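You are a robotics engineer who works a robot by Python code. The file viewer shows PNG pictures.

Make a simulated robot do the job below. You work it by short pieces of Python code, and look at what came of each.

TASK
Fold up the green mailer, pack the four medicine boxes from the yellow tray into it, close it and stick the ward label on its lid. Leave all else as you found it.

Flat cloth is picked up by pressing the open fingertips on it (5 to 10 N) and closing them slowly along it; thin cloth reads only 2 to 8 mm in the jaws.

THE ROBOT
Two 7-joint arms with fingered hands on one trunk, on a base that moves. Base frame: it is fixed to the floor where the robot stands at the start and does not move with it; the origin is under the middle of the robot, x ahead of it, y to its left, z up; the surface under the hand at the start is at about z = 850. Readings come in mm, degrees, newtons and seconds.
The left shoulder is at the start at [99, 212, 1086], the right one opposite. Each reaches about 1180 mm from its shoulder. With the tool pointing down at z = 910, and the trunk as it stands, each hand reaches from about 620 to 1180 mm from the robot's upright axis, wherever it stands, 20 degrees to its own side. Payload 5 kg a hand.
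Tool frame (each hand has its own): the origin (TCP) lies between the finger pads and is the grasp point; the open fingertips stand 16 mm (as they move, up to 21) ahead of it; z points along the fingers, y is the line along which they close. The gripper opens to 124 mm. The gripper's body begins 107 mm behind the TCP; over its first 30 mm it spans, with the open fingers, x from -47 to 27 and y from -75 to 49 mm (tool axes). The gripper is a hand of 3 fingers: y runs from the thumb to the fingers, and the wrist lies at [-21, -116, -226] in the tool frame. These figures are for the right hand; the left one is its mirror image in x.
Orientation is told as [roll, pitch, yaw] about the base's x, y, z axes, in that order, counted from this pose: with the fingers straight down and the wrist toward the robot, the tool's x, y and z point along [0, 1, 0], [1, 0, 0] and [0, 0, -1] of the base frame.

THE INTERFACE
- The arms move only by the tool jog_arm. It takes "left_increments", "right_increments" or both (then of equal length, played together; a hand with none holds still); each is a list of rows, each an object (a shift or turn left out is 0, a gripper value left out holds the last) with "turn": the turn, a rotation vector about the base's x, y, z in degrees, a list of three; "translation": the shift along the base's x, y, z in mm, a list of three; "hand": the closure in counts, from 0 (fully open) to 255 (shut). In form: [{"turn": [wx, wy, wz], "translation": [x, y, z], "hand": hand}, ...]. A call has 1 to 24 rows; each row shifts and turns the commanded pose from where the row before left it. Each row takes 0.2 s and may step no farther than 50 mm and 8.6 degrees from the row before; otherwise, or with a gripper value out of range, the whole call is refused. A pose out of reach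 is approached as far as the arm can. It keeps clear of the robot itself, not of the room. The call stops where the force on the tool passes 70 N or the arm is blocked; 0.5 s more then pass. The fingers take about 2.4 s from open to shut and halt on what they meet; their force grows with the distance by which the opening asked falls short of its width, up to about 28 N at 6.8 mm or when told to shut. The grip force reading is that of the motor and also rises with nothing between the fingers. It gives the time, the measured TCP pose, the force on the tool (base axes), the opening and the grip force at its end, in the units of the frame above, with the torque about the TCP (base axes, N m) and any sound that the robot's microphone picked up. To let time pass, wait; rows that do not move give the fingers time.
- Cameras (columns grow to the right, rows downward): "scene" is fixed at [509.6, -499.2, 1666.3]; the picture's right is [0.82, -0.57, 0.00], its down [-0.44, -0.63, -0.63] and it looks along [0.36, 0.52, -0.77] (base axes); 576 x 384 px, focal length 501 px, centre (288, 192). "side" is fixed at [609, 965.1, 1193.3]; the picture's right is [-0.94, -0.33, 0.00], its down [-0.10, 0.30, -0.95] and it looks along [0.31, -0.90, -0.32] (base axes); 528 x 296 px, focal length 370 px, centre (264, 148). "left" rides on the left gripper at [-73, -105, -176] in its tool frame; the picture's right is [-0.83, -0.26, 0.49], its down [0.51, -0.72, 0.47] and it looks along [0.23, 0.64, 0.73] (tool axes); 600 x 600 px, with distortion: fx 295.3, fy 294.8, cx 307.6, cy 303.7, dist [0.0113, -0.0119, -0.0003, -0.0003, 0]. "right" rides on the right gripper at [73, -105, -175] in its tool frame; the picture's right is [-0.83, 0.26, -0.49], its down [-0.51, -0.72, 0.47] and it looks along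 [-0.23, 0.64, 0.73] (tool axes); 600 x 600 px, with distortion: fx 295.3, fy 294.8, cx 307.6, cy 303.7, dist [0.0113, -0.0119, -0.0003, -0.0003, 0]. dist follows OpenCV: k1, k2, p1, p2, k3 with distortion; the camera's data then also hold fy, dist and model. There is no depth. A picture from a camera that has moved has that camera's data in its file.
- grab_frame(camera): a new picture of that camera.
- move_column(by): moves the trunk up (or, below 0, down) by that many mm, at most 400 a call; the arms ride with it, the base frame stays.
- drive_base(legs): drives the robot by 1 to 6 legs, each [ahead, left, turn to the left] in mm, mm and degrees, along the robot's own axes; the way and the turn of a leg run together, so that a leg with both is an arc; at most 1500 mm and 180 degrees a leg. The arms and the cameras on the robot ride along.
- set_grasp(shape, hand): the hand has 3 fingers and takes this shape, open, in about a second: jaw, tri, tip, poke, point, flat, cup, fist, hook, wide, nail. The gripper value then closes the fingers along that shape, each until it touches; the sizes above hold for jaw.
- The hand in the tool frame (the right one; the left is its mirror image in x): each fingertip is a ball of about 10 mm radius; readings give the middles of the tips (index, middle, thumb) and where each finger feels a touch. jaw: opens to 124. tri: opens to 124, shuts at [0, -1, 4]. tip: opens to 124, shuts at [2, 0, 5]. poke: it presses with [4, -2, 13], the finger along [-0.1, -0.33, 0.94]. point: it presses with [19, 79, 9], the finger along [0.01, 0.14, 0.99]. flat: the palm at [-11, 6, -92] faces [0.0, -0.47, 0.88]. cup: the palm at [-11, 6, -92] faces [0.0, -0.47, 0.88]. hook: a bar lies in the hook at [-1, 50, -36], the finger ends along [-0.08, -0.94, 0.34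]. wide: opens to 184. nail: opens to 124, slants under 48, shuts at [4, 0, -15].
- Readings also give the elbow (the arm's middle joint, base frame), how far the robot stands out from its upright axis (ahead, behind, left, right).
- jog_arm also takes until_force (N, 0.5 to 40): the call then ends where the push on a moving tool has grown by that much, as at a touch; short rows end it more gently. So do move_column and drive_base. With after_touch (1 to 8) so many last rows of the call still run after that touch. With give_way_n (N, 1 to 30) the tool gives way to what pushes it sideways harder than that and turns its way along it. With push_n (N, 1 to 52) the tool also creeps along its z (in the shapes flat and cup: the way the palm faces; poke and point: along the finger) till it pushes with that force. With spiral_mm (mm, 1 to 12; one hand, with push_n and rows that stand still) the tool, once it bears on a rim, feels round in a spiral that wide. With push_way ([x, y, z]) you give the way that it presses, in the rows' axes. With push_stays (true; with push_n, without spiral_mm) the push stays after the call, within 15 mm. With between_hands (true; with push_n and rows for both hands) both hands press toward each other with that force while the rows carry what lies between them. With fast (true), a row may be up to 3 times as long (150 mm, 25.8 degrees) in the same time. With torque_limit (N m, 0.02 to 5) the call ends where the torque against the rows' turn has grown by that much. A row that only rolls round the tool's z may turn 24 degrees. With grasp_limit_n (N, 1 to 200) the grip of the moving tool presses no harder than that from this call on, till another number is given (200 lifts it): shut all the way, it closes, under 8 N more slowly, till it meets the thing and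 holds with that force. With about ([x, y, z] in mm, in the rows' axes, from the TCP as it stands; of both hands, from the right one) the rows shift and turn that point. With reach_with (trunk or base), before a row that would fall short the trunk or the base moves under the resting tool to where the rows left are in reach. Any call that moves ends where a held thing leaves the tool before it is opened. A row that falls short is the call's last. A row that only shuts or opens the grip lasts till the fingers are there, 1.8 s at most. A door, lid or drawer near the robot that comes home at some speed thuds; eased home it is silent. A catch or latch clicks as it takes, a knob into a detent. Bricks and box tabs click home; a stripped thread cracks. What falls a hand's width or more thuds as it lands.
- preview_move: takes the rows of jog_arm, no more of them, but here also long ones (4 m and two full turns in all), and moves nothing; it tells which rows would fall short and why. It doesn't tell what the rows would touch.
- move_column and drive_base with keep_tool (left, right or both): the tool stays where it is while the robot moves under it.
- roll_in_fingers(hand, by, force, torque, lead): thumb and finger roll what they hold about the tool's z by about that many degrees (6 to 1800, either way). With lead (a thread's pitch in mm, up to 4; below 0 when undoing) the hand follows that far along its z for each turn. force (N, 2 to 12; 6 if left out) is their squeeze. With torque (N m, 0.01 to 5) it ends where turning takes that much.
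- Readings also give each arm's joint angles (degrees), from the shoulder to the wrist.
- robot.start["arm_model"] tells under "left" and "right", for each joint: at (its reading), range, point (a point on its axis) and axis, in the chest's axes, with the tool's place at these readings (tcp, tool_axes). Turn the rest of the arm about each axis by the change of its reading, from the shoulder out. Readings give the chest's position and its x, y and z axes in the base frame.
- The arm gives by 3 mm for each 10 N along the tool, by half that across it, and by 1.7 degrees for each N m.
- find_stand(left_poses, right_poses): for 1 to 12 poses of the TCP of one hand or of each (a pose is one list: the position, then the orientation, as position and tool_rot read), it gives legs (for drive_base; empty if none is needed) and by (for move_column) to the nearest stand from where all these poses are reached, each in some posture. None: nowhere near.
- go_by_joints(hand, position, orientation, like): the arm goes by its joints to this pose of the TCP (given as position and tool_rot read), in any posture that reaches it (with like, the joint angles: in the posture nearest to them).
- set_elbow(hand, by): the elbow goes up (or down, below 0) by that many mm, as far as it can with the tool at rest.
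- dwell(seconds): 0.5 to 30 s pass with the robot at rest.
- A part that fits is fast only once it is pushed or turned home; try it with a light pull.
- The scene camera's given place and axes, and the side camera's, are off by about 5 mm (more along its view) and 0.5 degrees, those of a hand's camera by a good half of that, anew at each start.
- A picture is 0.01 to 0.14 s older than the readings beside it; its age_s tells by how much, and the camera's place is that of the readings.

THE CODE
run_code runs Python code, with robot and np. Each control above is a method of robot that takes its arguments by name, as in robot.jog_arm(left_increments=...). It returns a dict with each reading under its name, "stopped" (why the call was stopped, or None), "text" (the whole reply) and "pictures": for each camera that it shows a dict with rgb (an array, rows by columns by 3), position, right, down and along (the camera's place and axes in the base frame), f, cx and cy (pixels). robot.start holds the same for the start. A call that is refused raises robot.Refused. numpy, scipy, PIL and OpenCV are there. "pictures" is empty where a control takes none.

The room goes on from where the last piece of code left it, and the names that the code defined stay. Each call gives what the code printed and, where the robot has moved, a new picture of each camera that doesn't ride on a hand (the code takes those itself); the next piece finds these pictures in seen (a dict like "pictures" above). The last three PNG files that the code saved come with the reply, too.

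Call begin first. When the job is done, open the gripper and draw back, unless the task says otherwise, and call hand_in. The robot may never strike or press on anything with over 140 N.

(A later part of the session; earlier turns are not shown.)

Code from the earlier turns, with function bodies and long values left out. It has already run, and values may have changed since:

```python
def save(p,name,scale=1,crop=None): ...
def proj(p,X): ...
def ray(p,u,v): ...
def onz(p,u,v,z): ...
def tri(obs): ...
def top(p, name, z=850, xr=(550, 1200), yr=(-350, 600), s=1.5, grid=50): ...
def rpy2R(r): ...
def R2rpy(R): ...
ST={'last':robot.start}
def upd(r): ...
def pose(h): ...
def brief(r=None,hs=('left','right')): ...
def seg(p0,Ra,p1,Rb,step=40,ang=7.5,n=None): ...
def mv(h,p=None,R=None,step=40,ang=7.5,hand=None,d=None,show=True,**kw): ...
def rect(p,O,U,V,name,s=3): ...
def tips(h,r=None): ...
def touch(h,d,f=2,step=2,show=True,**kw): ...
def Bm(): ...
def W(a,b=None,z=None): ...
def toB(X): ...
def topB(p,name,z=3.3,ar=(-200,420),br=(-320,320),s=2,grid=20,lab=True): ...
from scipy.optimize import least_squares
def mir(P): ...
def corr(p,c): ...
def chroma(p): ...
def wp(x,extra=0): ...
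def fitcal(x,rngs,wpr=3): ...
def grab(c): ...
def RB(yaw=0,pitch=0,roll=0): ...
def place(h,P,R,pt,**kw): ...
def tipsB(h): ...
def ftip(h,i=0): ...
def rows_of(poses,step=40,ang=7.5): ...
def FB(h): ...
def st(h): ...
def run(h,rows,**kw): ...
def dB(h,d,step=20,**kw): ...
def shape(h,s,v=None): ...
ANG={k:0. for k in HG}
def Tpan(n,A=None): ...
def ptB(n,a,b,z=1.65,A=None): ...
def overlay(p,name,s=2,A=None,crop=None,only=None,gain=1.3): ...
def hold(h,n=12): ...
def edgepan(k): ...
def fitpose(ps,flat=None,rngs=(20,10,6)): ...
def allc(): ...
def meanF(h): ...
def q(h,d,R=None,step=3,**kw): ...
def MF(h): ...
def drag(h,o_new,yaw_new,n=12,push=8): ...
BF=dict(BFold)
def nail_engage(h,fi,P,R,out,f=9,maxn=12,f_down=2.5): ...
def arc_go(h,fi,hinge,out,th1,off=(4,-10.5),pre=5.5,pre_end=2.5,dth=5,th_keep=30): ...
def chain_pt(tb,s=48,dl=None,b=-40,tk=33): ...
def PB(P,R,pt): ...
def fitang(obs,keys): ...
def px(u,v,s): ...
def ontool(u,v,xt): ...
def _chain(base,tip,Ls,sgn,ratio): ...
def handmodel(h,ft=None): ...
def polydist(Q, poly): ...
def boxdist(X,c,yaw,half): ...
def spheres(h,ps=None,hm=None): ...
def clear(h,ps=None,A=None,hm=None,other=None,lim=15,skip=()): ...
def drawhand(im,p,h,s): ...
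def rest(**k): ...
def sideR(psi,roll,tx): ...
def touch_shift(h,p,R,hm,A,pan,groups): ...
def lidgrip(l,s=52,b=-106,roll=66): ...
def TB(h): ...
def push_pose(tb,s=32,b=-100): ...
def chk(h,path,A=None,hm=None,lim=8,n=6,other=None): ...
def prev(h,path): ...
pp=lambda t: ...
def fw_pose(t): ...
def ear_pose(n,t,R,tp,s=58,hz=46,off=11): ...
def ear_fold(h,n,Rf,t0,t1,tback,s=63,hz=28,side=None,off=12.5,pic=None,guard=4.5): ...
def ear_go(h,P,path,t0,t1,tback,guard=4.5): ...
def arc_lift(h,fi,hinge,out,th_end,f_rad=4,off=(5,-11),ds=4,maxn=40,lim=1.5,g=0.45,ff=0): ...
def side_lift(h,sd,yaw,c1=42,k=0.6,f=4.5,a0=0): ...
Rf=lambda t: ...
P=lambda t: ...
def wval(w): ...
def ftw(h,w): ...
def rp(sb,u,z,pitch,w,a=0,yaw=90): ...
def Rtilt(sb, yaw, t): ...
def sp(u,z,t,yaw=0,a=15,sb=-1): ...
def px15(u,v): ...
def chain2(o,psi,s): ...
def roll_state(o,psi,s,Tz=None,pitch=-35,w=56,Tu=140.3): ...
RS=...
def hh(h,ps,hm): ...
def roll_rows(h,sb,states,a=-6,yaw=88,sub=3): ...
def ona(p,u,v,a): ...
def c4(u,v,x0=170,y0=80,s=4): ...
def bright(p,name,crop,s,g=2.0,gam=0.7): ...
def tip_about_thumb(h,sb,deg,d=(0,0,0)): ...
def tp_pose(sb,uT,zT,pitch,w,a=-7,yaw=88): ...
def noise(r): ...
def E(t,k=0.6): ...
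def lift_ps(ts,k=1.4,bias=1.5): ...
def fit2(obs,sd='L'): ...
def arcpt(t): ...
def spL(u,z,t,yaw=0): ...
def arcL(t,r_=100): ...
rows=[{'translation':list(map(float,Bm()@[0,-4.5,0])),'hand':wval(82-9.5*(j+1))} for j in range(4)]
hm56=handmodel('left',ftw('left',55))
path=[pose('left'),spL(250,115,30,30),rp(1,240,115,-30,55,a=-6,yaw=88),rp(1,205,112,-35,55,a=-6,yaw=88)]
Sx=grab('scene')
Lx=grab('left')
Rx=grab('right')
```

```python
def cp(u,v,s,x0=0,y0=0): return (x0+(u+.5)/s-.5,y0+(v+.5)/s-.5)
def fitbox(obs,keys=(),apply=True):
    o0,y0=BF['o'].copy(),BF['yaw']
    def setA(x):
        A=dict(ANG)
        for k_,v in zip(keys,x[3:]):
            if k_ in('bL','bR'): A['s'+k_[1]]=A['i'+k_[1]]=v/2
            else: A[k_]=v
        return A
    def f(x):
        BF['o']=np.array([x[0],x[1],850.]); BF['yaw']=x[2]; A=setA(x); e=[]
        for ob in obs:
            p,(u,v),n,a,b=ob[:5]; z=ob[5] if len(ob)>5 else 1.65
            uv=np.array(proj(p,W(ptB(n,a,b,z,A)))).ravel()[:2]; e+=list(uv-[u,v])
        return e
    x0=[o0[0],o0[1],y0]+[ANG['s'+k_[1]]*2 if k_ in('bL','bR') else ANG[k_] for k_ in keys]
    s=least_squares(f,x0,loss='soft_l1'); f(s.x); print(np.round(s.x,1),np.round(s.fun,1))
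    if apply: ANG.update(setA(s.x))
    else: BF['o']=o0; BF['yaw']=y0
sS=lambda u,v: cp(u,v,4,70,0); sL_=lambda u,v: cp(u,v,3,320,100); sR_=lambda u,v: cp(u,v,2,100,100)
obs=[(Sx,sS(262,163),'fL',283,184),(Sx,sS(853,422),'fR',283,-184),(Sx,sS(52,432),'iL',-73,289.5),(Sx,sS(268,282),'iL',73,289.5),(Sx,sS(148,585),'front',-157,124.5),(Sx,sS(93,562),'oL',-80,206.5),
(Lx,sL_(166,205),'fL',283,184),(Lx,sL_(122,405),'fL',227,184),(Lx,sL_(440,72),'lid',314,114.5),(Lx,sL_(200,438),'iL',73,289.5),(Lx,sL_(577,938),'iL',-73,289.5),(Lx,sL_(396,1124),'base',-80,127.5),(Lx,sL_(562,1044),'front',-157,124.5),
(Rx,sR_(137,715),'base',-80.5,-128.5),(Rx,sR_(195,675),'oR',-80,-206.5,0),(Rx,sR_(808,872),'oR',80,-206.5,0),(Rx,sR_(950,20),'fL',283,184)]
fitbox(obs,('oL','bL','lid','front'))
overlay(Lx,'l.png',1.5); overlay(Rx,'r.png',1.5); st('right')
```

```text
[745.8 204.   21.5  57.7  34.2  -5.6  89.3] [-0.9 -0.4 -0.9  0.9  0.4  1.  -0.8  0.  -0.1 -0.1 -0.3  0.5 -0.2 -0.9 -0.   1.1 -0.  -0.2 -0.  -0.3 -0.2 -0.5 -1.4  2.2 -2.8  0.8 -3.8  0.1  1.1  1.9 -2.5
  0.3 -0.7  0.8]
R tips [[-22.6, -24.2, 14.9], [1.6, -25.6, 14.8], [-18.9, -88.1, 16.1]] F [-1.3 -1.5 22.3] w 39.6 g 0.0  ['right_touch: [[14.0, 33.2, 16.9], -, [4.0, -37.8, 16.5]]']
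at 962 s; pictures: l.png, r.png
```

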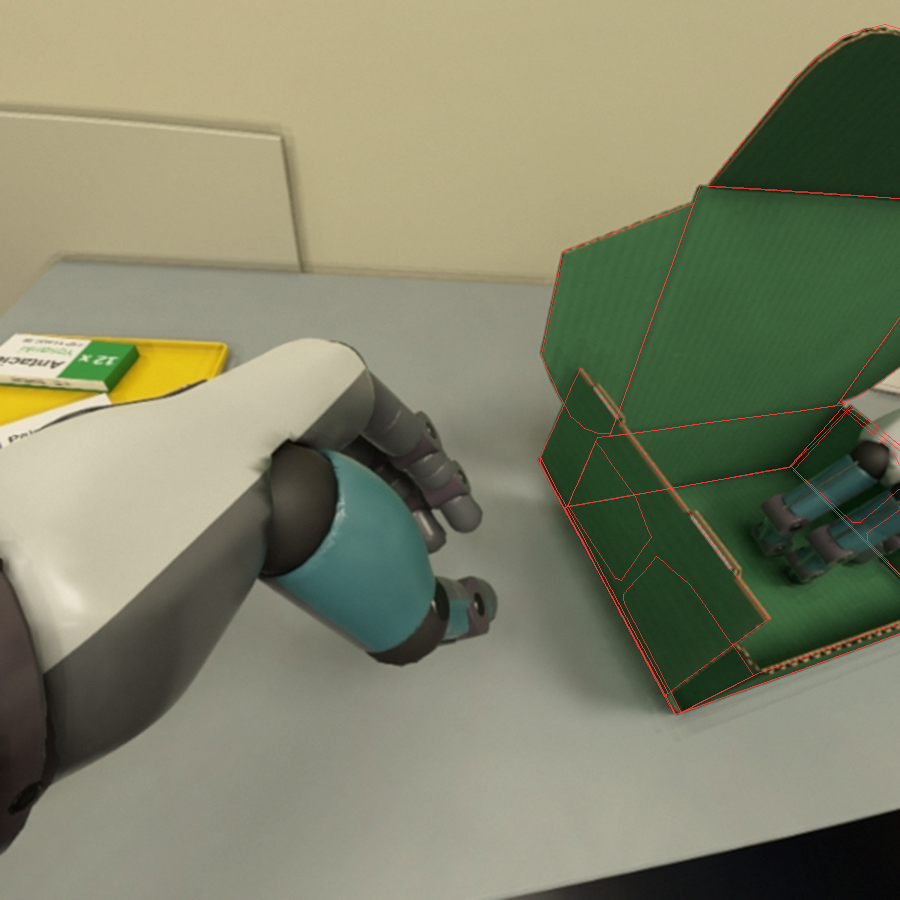

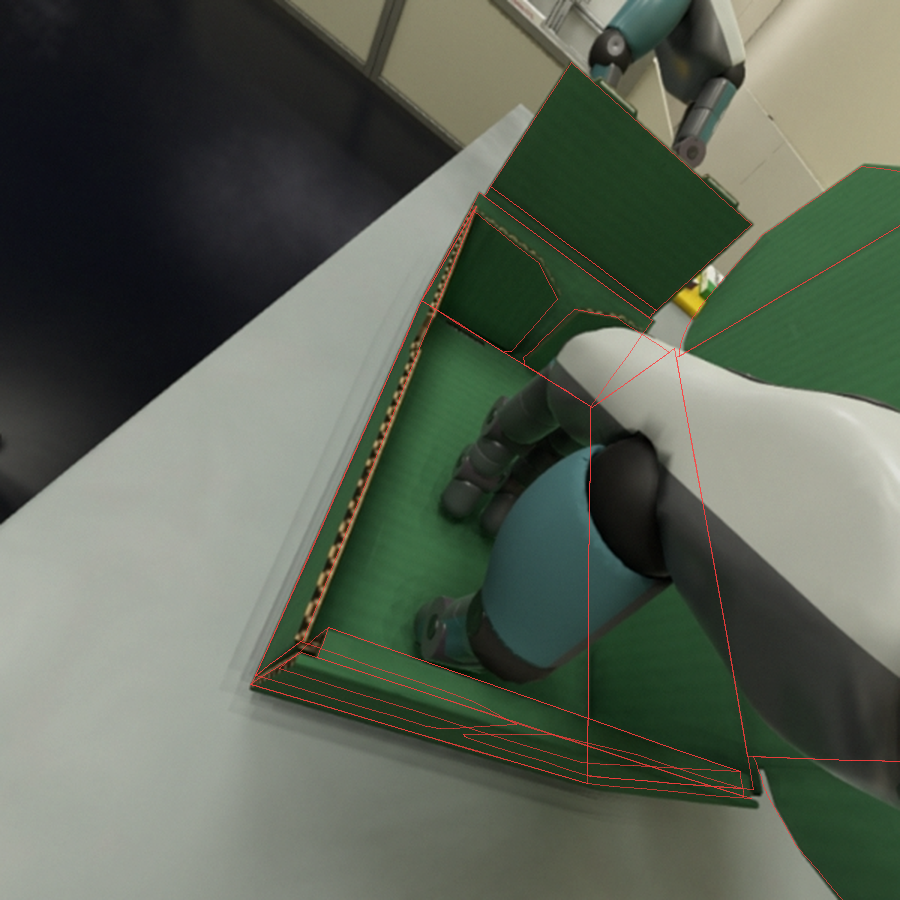

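```python
path=[pose('left'),spL(250,115,30,30),rp(1,235,115,-30,55,a=-6,yaw=88),rp(1,200,113,-35,55,a=-6,yaw=88)]
chk('left',path,hm=hm56)
for p_,R_ in path[1:3]: mv('left',p_,R_,step=30,show=False)
shape('left','jaw',wval(55)); mv('left',*path[3],step=10,show=False); st('left')
S1=[roll_state(*x) for x in [(64,102,45,None),(76,120,46,None),(85,137,47,None),(89,152,48,None),(90,166,49,66)]]
S1=[(F_,p_,55) for F_,p_,w in S1]
r=run('left',roll_rows('left',1,S1)+[{}]*3,until_force=10); st('left'); print(MF('left'))
if not r['stopped']:
    for x in [(90,180,51,64),(90,195,52,63)]:
        r=run('left',roll_rows('left',1,[roll_state(*x)])+[{}]*3,until_force=10); st('left'); print(MF('left'))
        if r['stopped'] and 'held thing' not in r['stopped']: break
Rx=grab('right'); Lx=grab('left'); A=rest(oL=90,sL=52,iL=53)
overlay(Rx,'r.png',1.5,A=A); overlay(Lx,'l.png',1.5,A=A)
```

```text
L tips [[-14.2, 200.5, 112.3], [7.7, 202.2, 111.5], [-9.2, 263.4, 71.4]] F [-0.6  0.7  0.3] w 53.0 g 0.0  ['right_touch: [[13.9, 33.1, 15.6], -, [5.3, -38.0, 15.5]]']
L tips [[-11.9, 77.3, 110.9], [10.6, 78.0, 111.7], [-6.4, 140.6, 68.9]] F [0.2 1.2 1.1] w 55.4 g 0.0  ['left_touch: [-, [10.4, 36.3, 16.1], -]', 'right_touch: [[13.0, 32.9, 16.3], -, [4.4, -36.7, 15.3]]']
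[-0.48  1.2   1.53]
L tips [[-14.3, 70.4, 96.0], [9.2, 71.7, 96.2], [-8.7, 140.1, 65.6]] F [-1.   0.2  1.8] w 55.4 g 0.0  ['left_touch: [-, [15.4, 34.1, 15.9], -]', 'right_touch: [[14.1, 31.2, 16.5], -, [4.6, -36.8, 15.4]]']
[-0.11 -0.49  2.05]
L tips [[-13.6, 67.8, 84.2], [9.0, 68.2, 84.0], [-7.9, 141.8, 66.9]] F [0.2 0.2 1.9] w 54.6 g 0.0  ['left_touch: [-, [17.3, 34.5, 15.8], -]', 'right_touch: [[13.9, 31.7, 16.0], -, [5.2, -37.1, 16.2]]']
[ 0.52 -0.1   1.87]
at 978 s; pictures: scene, side, r.png, l.png
```

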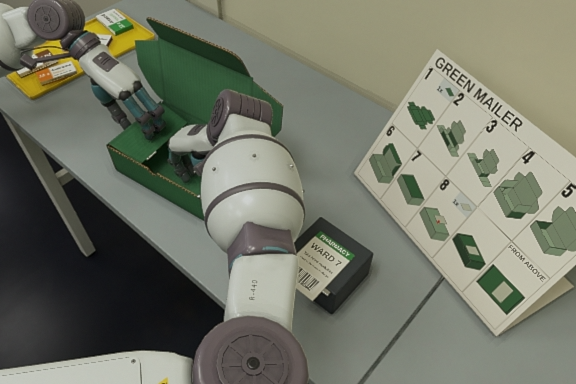

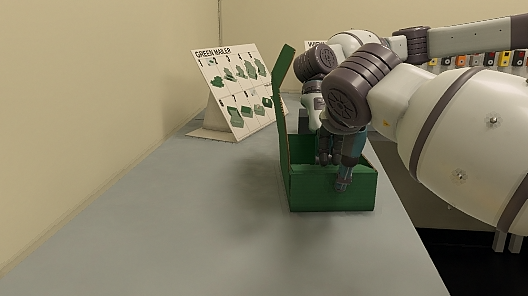

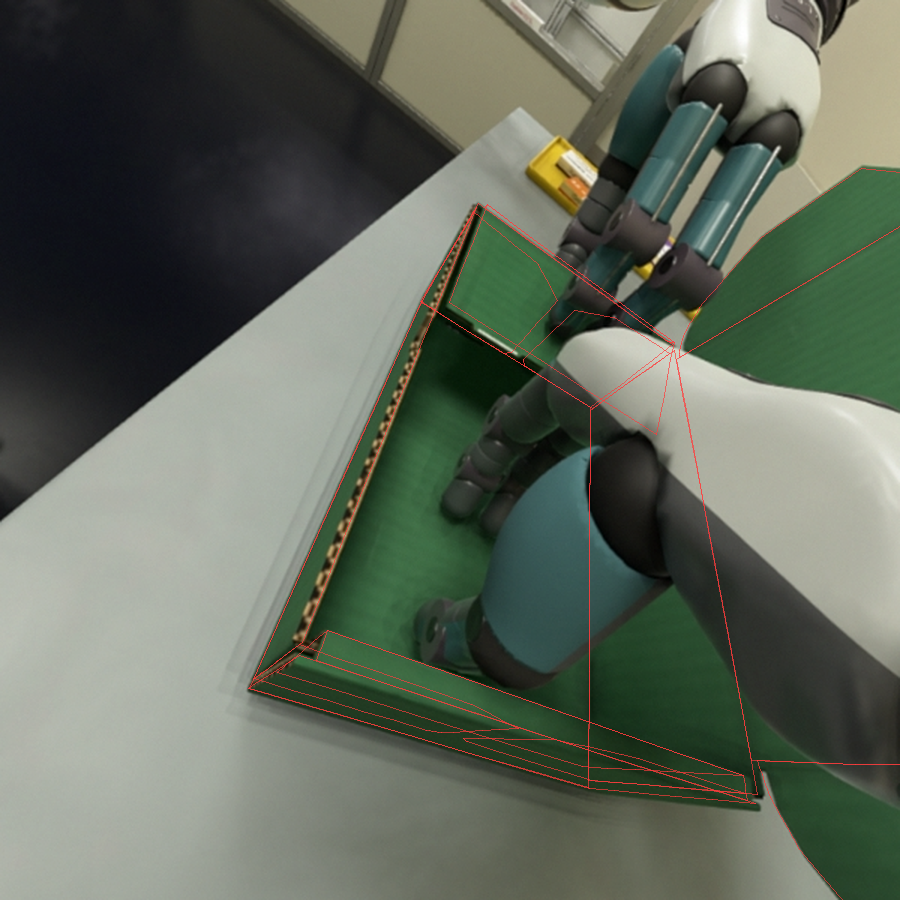

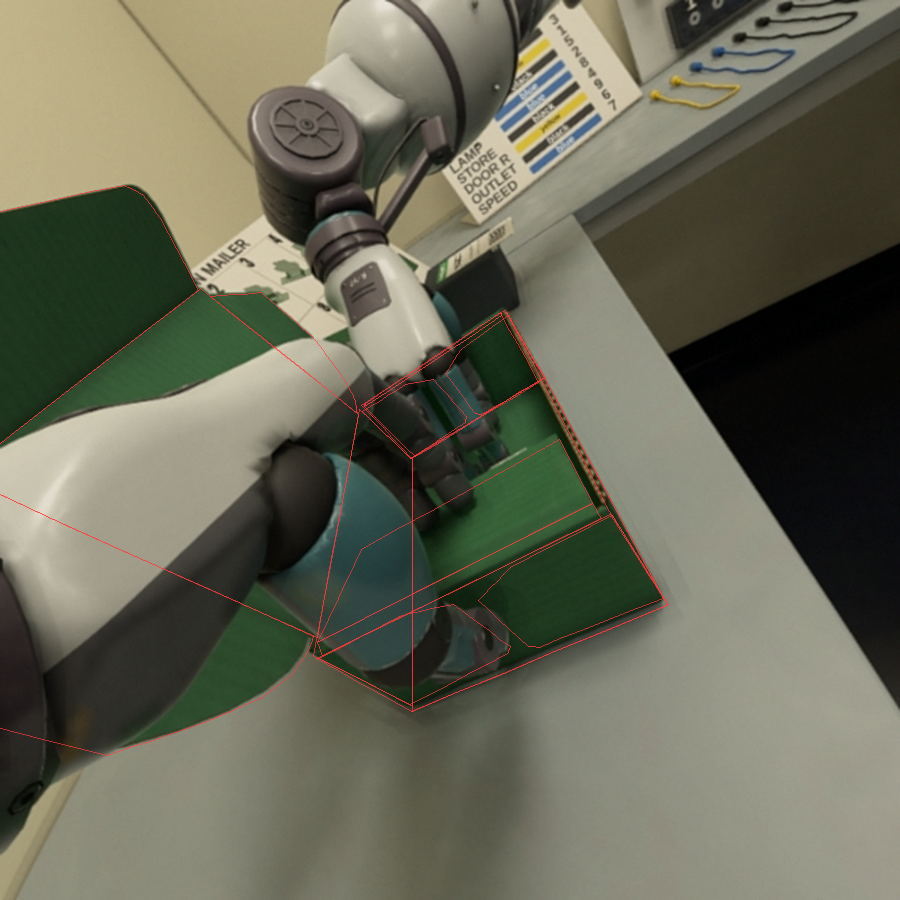

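```python
for x in [(90,210,54,58),(90,225,57,52),(90,238,60,44),(90,248,62,35)]:
    r=run('left',roll_rows('left',1,[roll_state(*x)])+[{}]*3,until_force=12); st('left'); print(MF('left'),ST['last']['left_tool_rot'])
    if r['stopped'] and 'held thing' not in r['stopped']: break
Rx=grab('right'); Lx=grab('left'); A=rest(oL=90,sL=80,iL=80)
overlay(Rx,'r.png',4,A=A,crop=(250,110,450,290)); overlay(Lx,'l.png',1.5,A=A)
```

```text
L tips [[-12.4, 70.4, 62.9], [10.0, 70.9, 63.2], [-7.1, 142.9, 55.3]] F [-1.2 -0.1  2.5] w 52.4 g 0.0  ['left_touch: [-, [21.1, 33.7, 15.8], -]', 'right_touch: [[14.2, 32.6, 15.9], -, [4.8, -36.7, 15.9]]']
[ 0.38 -0.19  1.8 ] [0.0, -7.0, -66.5]
L tips [[-15.1, 72.5, 53.6], [8.9, 73.1, 53.4], [-10.0, 141.2, 56.6]] F [ 0.8 -0.5  1.1] w 47.8 g 0.0  ['left_touch: [-, [20.7, 31.0, 15.8], -]', 'right_touch: [[12.7, 32.7, 16.1], -, [5.1, -37.0, 16.2]]']
[ 0.12 -0.91  1.65] [0.0, 0.9, -66.6]
L tips [[-14.4, 78.4, 36.5], [9.8, 78.0, 35.4], [-8.0, 139.3, 43.6]] F [ 0.5 -1.7  1.7] w 42.2 g 0.1  ['left_touch: [-, [20.1, 26.8, 15.2], -]', 'right_touch: [[12.8, 26.3, 14.7], -, [5.2, -35.0, 15.2]]']
[ 0.21 -1.31  1.28] [-0.1, 5.7, -65.9]
L tips [[-18.2, 85.9, 28.8], [5.8, 86.8, 29.8], [-9.8, 140.0, 38.3]] F [-1.  -2.2  1. ] w 33.0 g 0.1  ['left_touch: [-, [15.8, 19.3, 9.0], -]', 'right_touch: [[13.1, 27.8, 16.2], -, [3.9, -36.1, 16.5]]']
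[ 0.07 -1.52  1.22] [0.0, 7.2, -66.6]
at 985 s; pictures: scene, side, r.png, l.png
```

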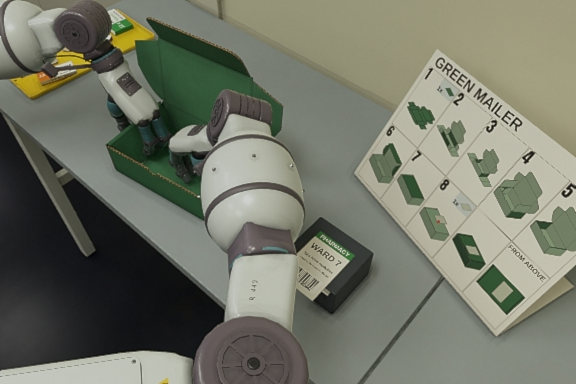

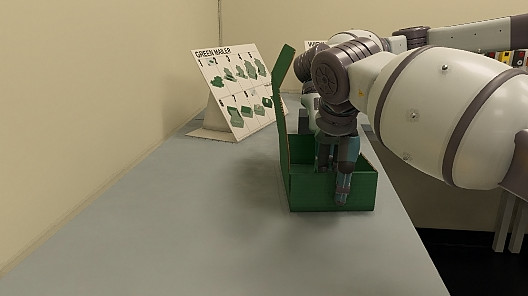

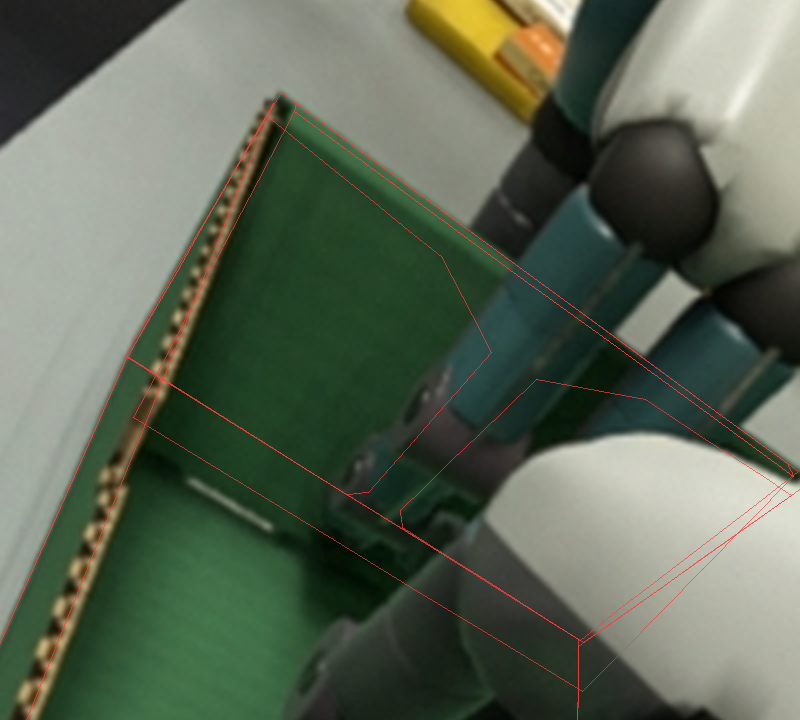

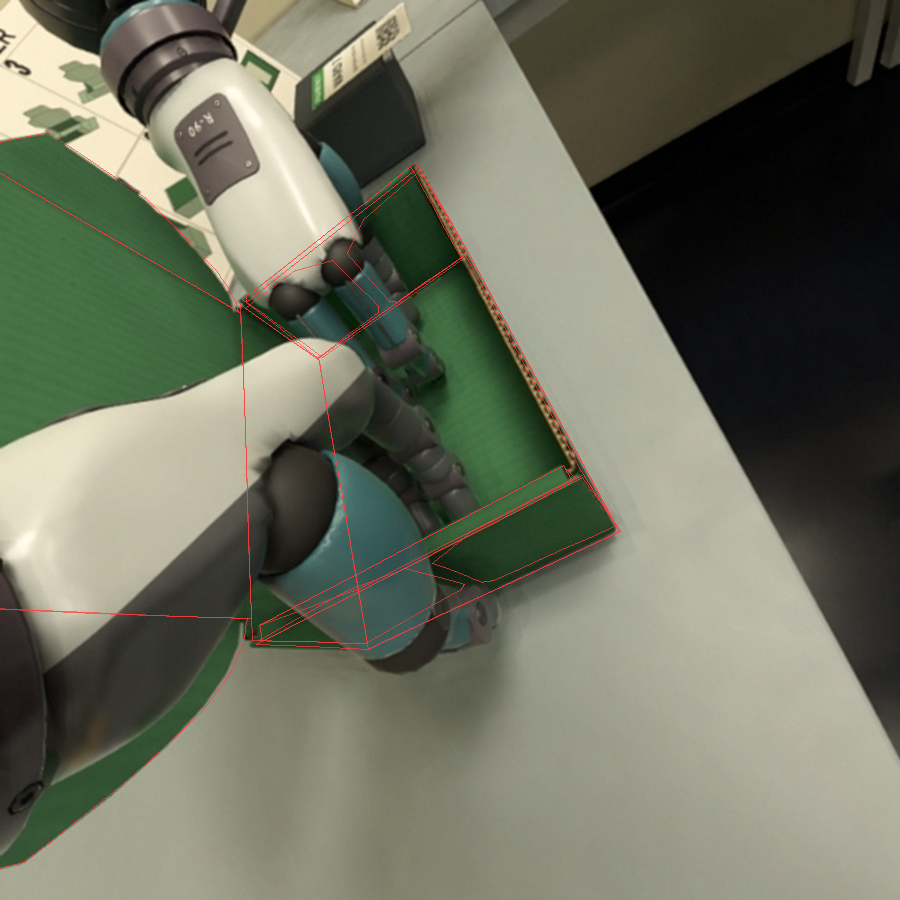

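```python
rows=[{'translation':list(map(float,Bm()@[0,1.2,-1.6])),'hand':v} for v in (wval(29),wval(24),wval(18))]+[{'hand':255}]+[{}]*4
r=run('left',rows); st('left'); print(MF('left'),noise(r))
for k in range(5):
    t_=tipsB('left'); gap=t_[2][1]-(t_[0][1]+t_[1][1])/2; print('gap',gap)
    if gap<25.3: break
    F_=MF('left')
    r=tip_about_thumb('left',1,3,d=(0,np.clip(F_[1]*0.3,-2,3),np.clip(F_[2]*0.3,-1,1.5))); print(noise(r))
Rx=grab('right'); bright(Rx,'r.png',(250,110,450,290),5)
```

```text
L tips [[-14.6, 92.2, 24.6], [7.6, 91.3, 24.0], [-8.9, 136.5, 32.9]] F [-0.6 -6.7  4.1] w 30.1 g 5.3  ['left_touch: [[-8.4, 15.5, 7.8], [16.1, 17.5, 8.8], [-1.0, -12.4, 0.4]]', 'right_touch: [[12.6, 28.0, 15.6], -, [4.8, -36.1, 16.2]]']
[-0.57 -6.47  4.3 ] []
gap 44.75
[[-15.4, 91.5, 27.2], [9.6, 91.6, 27.5], [-8.5, 134.0, 32.4]] w 25.7 g 14.6 F [-0.44 -2.97  0.84] T [-0.11, -0.04, -0.02] [-0.1, 4.2, -67.0] None []
[]
gap 42.45
[[-16.6, 102.1, 29.4], [7.2, 101.1, 29.1], [-9.1, 134.2, 32.0]] w 17.7 g 28.0 F [ 0.82  3.39 -2.34] T [0.05, 0.0, 0.01] [-0.3, 1.0, -66.6] None []
[]
gap 32.599999999999994
[[-15.8, 107.0, 29.5], [8.0, 105.3, 29.0], [-7.7, 130.4, 30.4]] w 9.7 g 28.1 F [ 0.3   5.49 -0.47] T [0.0, 0.03, -0.02] [-0.3, -2.0, -66.8] None []
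[]
gap 24.25
at 992 s; pictures: scene, side, r.png
```

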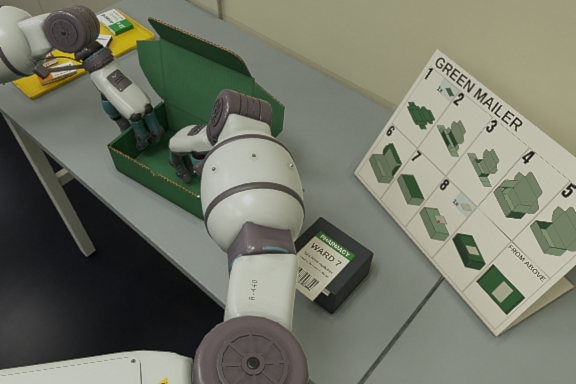

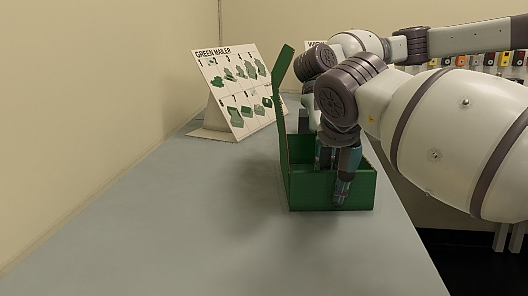

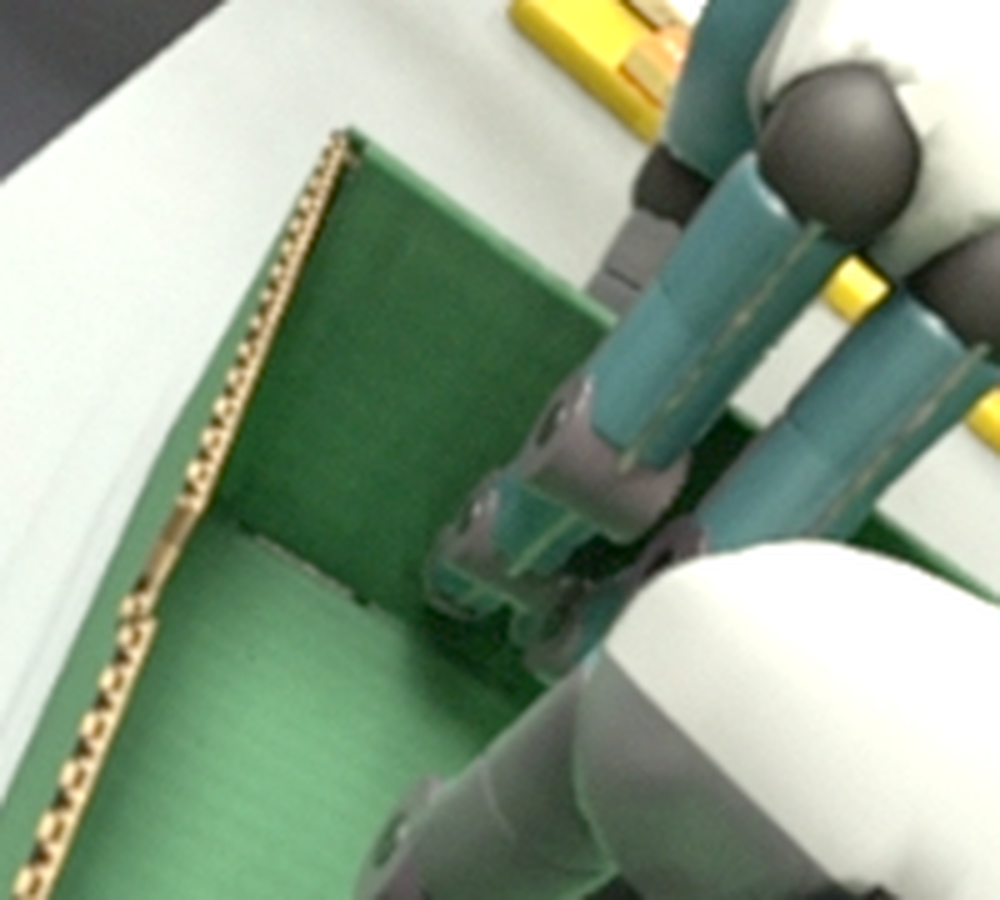

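```python
for k in range(3):
    F_=MF('left')
    r=tip_about_thumb('left',1,-4,d=(0,np.clip(F_[1]*0.3,-2,2),0)); print(noise(r))
r=upd(robot.jog_arm(left_increments=[{'hand':wval(18)},{'hand':wval(26)},{'hand':wval(36)}]+[{}]*4)); print(noise(r)); st('left')
Rx=grab('right'); bright(Rx,'r.png',(250,110,450,290),5)
```

```text
[[-16.1, 106.8, 29.4], [7.7, 105.8, 27.9], [-8.0, 130.7, 30.9]] w 9.7 g 27.4 F [1.49 2.78 1.79] T [-0.05, -0.02, -0.01] [-0.4, 1.5, -66.8] None []
[]
[[-16.1, 106.8, 28.6], [7.5, 106.3, 27.7], [-8.0, 130.5, 31.8]] w 9.7 g 27.7 F [1.45 2.33 1.91] T [-0.12, -0.02, -0.02] [-0.1, 5.4, -66.8] None []
[]
[[-16.2, 106.9, 27.8], [7.4, 106.6, 26.8], [-8.1, 130.4, 32.7]] w 9.4 g 27.8 F [ 1.33 -0.76  1.94] T [-0.14, -0.06, -0.02] [-0.1, 9.5, -66.8] None ['heard: click, click, click, click']
['heard: click, click, click, click']
['heard: click, click']
L tips [[-15.5, 91.7, 21.7], [7.9, 91.2, 22.9], [-9.2, 146.5, 33.7]] F [1.3 0.1 0. ] w 36.5 g 0.0  ['right_touch: [[13.1, 28.1, 16.0], -, [4.1, -38.2, 16.0]]', 'heard: click, click']
at 998 s; pictures: scene, side, r.png
```

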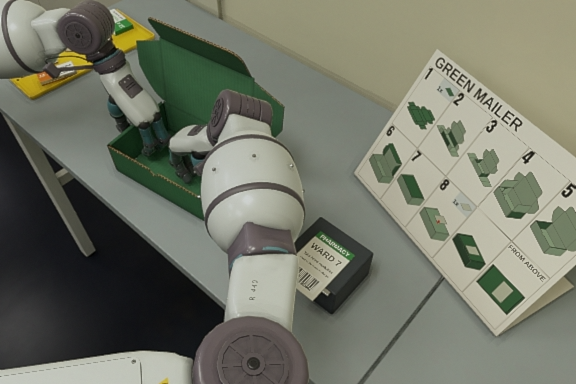

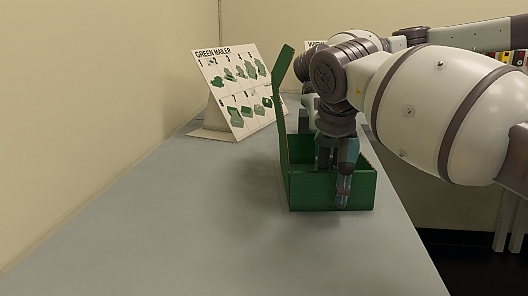

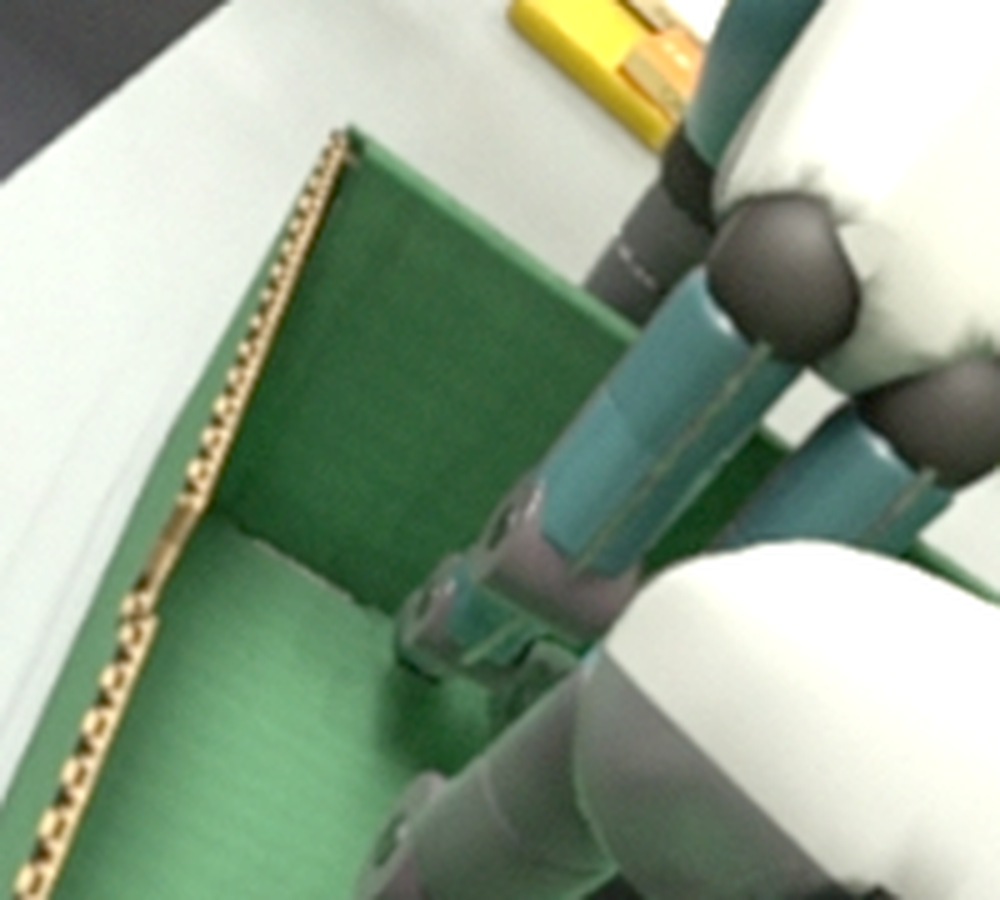

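```python
ANG.update(oL=90,sL=90,iL=90,eFL=90,eBL=90)
r=mv('left',*PB([-8,119,112],RB(-88,0),[0,0,3]),step=15,show=False); print(noise(r))
r=mv('right',d=[0,0,20],step=5,show=False); print(noise(r))
r=mv('right',d=[0,0,95],step=20,show=False); print(noise(r))
r=mv('left',d=Bm()@np.array([0,10,30]),show=False)
r=mv('right',d=Bm()@np.array([0,-65,20]),show=False)
st('left'); st('right')
BF['o']=BF['o']+Bm()@np.array([0,-5,0])
Sx=grab('scene'); Lx=grab('left'); Rx=grab('right')
overlay(Sx,'s.png',4,crop=(70,0,310,230)); overlay(Lx,'l.png',2,crop=(50,50,550,550)); overlay(Rx,'r.png',2,crop=(50,50,550,550))
```

```text
[]
[]
[]
L tips [[-16.3, 101.8, 142.4], [7.1, 101.6, 143.8], [-10.3, 157.8, 145.4]] F [-0.1  0.6 -0.3] w 36.5 g 0.1  []
R tips [[-21.6, -91.1, 136.6], [0.7, -93.5, 138.3], [-20.6, -155.2, 137.7]] F [-0.1  0.5  0.2] w 44.2 g 0.0  []
at 1004 s; pictures: scene, side, s.png, l.png, r.png
```

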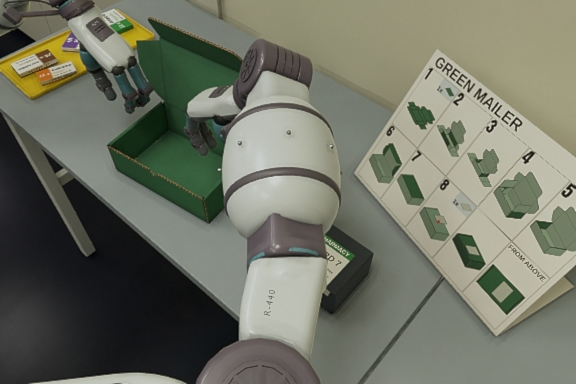

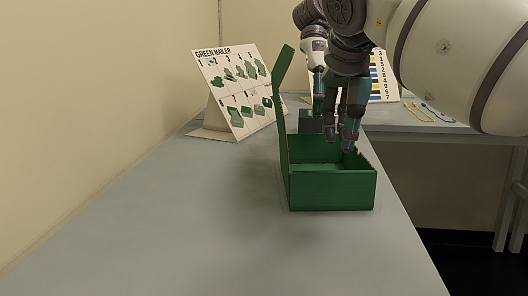

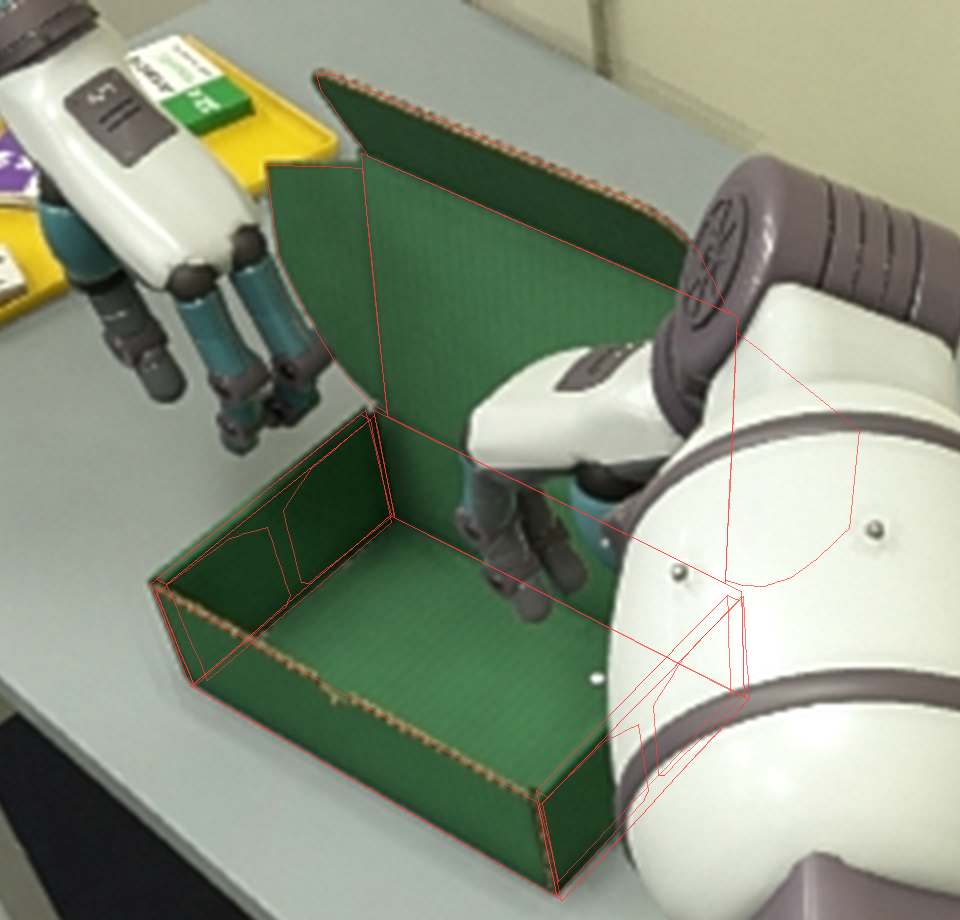

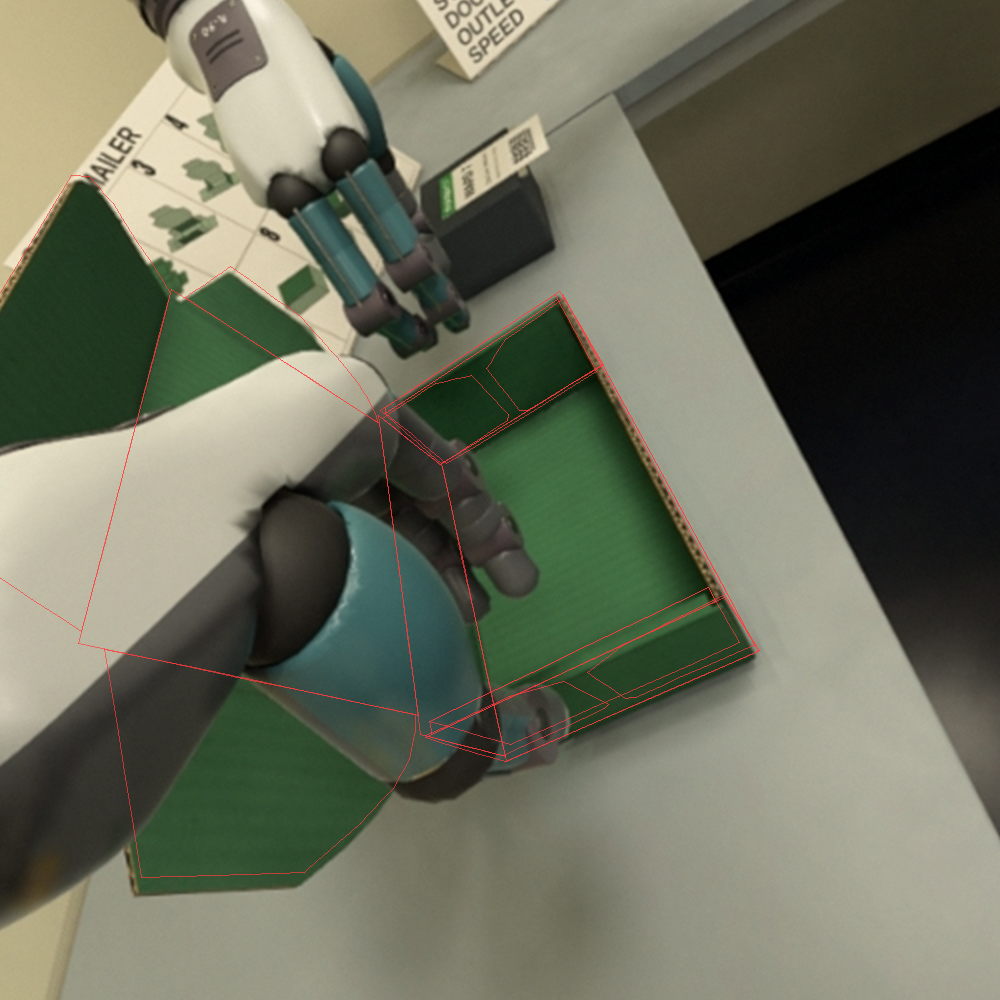

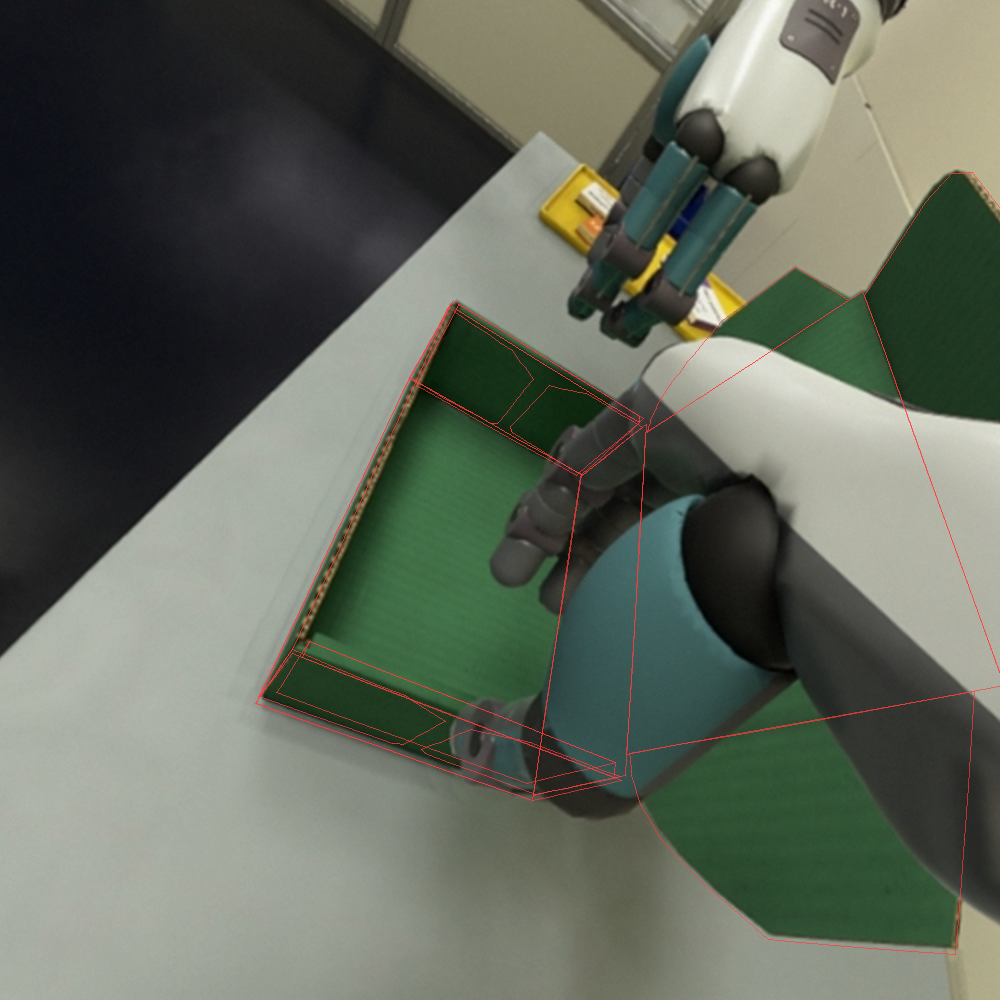

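```python
sS=lambda u,v: cp(u,v,4,70,0); s2=lambda u,v: cp(u,v,2,50,50)
obs=[(Sx,sS(266,163),'fL',283,184),(Sx,sS(150,581),'oL',-80,206.5,0),(Sx,sS(190,684),'base',-80.5,128.5),(Sx,sS(557,895),'base',-80.5,-128.5),
(Lx,s2(134,893),'fL',283,184),(Lx,s2(298,884),'fL',227,184),(Lx,s2(755,657),'base',-80.5,128.5),(Lx,s2(231,273),'fR',283,-184),(Lx,s2(559,297),'oR',-80,-206.5,0),
(Rx,s2(262,695),'base',-80.5,-128.5),(Rx,s2(956,947),'fR',283,-184),(Rx,s2(770,934),'fR',227,-184),(Rx,s2(796,269),'fL',283,184),(Rx,s2(455,302),'oL',-80,206.5,0)]
fitbox(obs,('lid',))
for h,sb in (('left',1),('right',-1)):
    ft=np.array(ST['last'][h+'_fingertips']); tp=(ft[0]+ft[1])/2
    mv(h,*PB([-3,sb*122.5,104],RB(-sb*88,0),tp),step=15,show=False)
    r=dB(h,[0,0,-20],step=1.5,until_force=12); print(MF(h),noise(ST['last']))
    r=mv(h,d=[0,0,50],step=12,show=False); print(noise(r))
```

```text
[748.9 202.7  21.3  -5.6] [ 0.1 -0.7 -0.5 -1.1 -0.5 -0.8  0.7  0.5 -0.4 -1.7 -0.3 -1.   1.7  0.9 -1.3 -1.9 -0.7 -1.9 -1.3  2.4  0.3 -1.1  0.6 -0.9  0.8 -1.   1.7 -1.6]
L tips [[-14.3, 120.8, 92.5], [10.3, 122.1, 94.1], [-7.5, 178.2, 94.4]] F [2.1 0.8 4.5] w 37.0 g 0.0 STOP stopped in row 14 (left hand): the force on the tool changed by as muc ['left_touch: [[-14.5, 29.4, 17.8], -, -]']
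[2.13 0.78 4.5 ] ["stopped in row 14 (left hand): the force on the tool changed by as much as was asked; the commanded pose now lies on the row's line, as far along as the tool got"]
[]
R tips [[-14.3, -121.0, 92.6], [9.0, -121.7, 93.4], [-9.9, -184.9, 93.8]] F [-0.4 -0.8  4.7] w 43.5 g 0.0 STOP stopped in row 14 (right hand): the force on the tool changed by as mu ['right_touch: [-, [-10.3, 29.1, 15.5], -]']
[-0.42 -0.8   4.7 ] ["stopped in row 14 (right hand): the force on the tool changed by as much as was asked; the commanded pose now lies on the row's line, as far along as the tool got"]
[]
at 1016 s; pictures: scene, side
```

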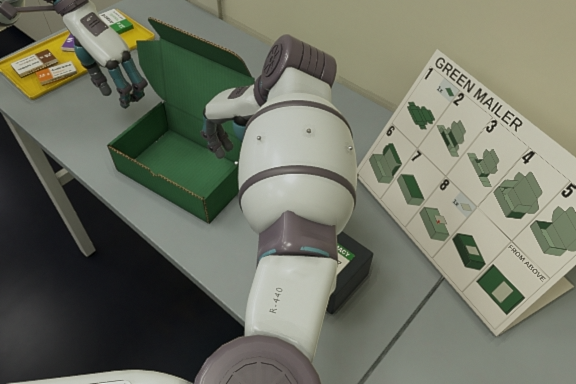

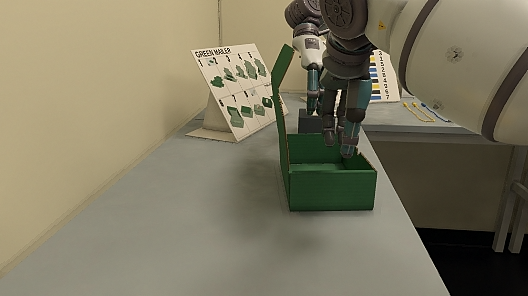

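```python
mv('right',d=[0,0,40],show=False)
pathR=[pose('right'),PB([-120,-260,230],RB(40,0),[0,0,0])]
chk('right',pathR); prev('right',pathR)
mv('right',*pathR[1],show=False)
mv('left',d=[0,0,40],show=False)
pathL=[pose('left'),(np.array([610,470,1050.]),rpy2R([0,0,-20])),(np.array([600,610,1010.]),rpy2R([0,0,11]))]
chk('left',pathL); prev('left',pathL)
for p_,R_ in pathL[1:]: mv('left',p_,R_,show=False)
shape('left','jaw',0)
print(ST['last']['left_elbow'])
T1=grab('left'); Sx=grab('scene')
save(T1,'l.png',2); save(Sx,'s.png',6,crop=(0,0,180,110))
```

```text
every row is in reach
every row is in reach
[70.1, 740.2, 1147.5]
at 1028 s; pictures: scene, side, l.png, s.png
```

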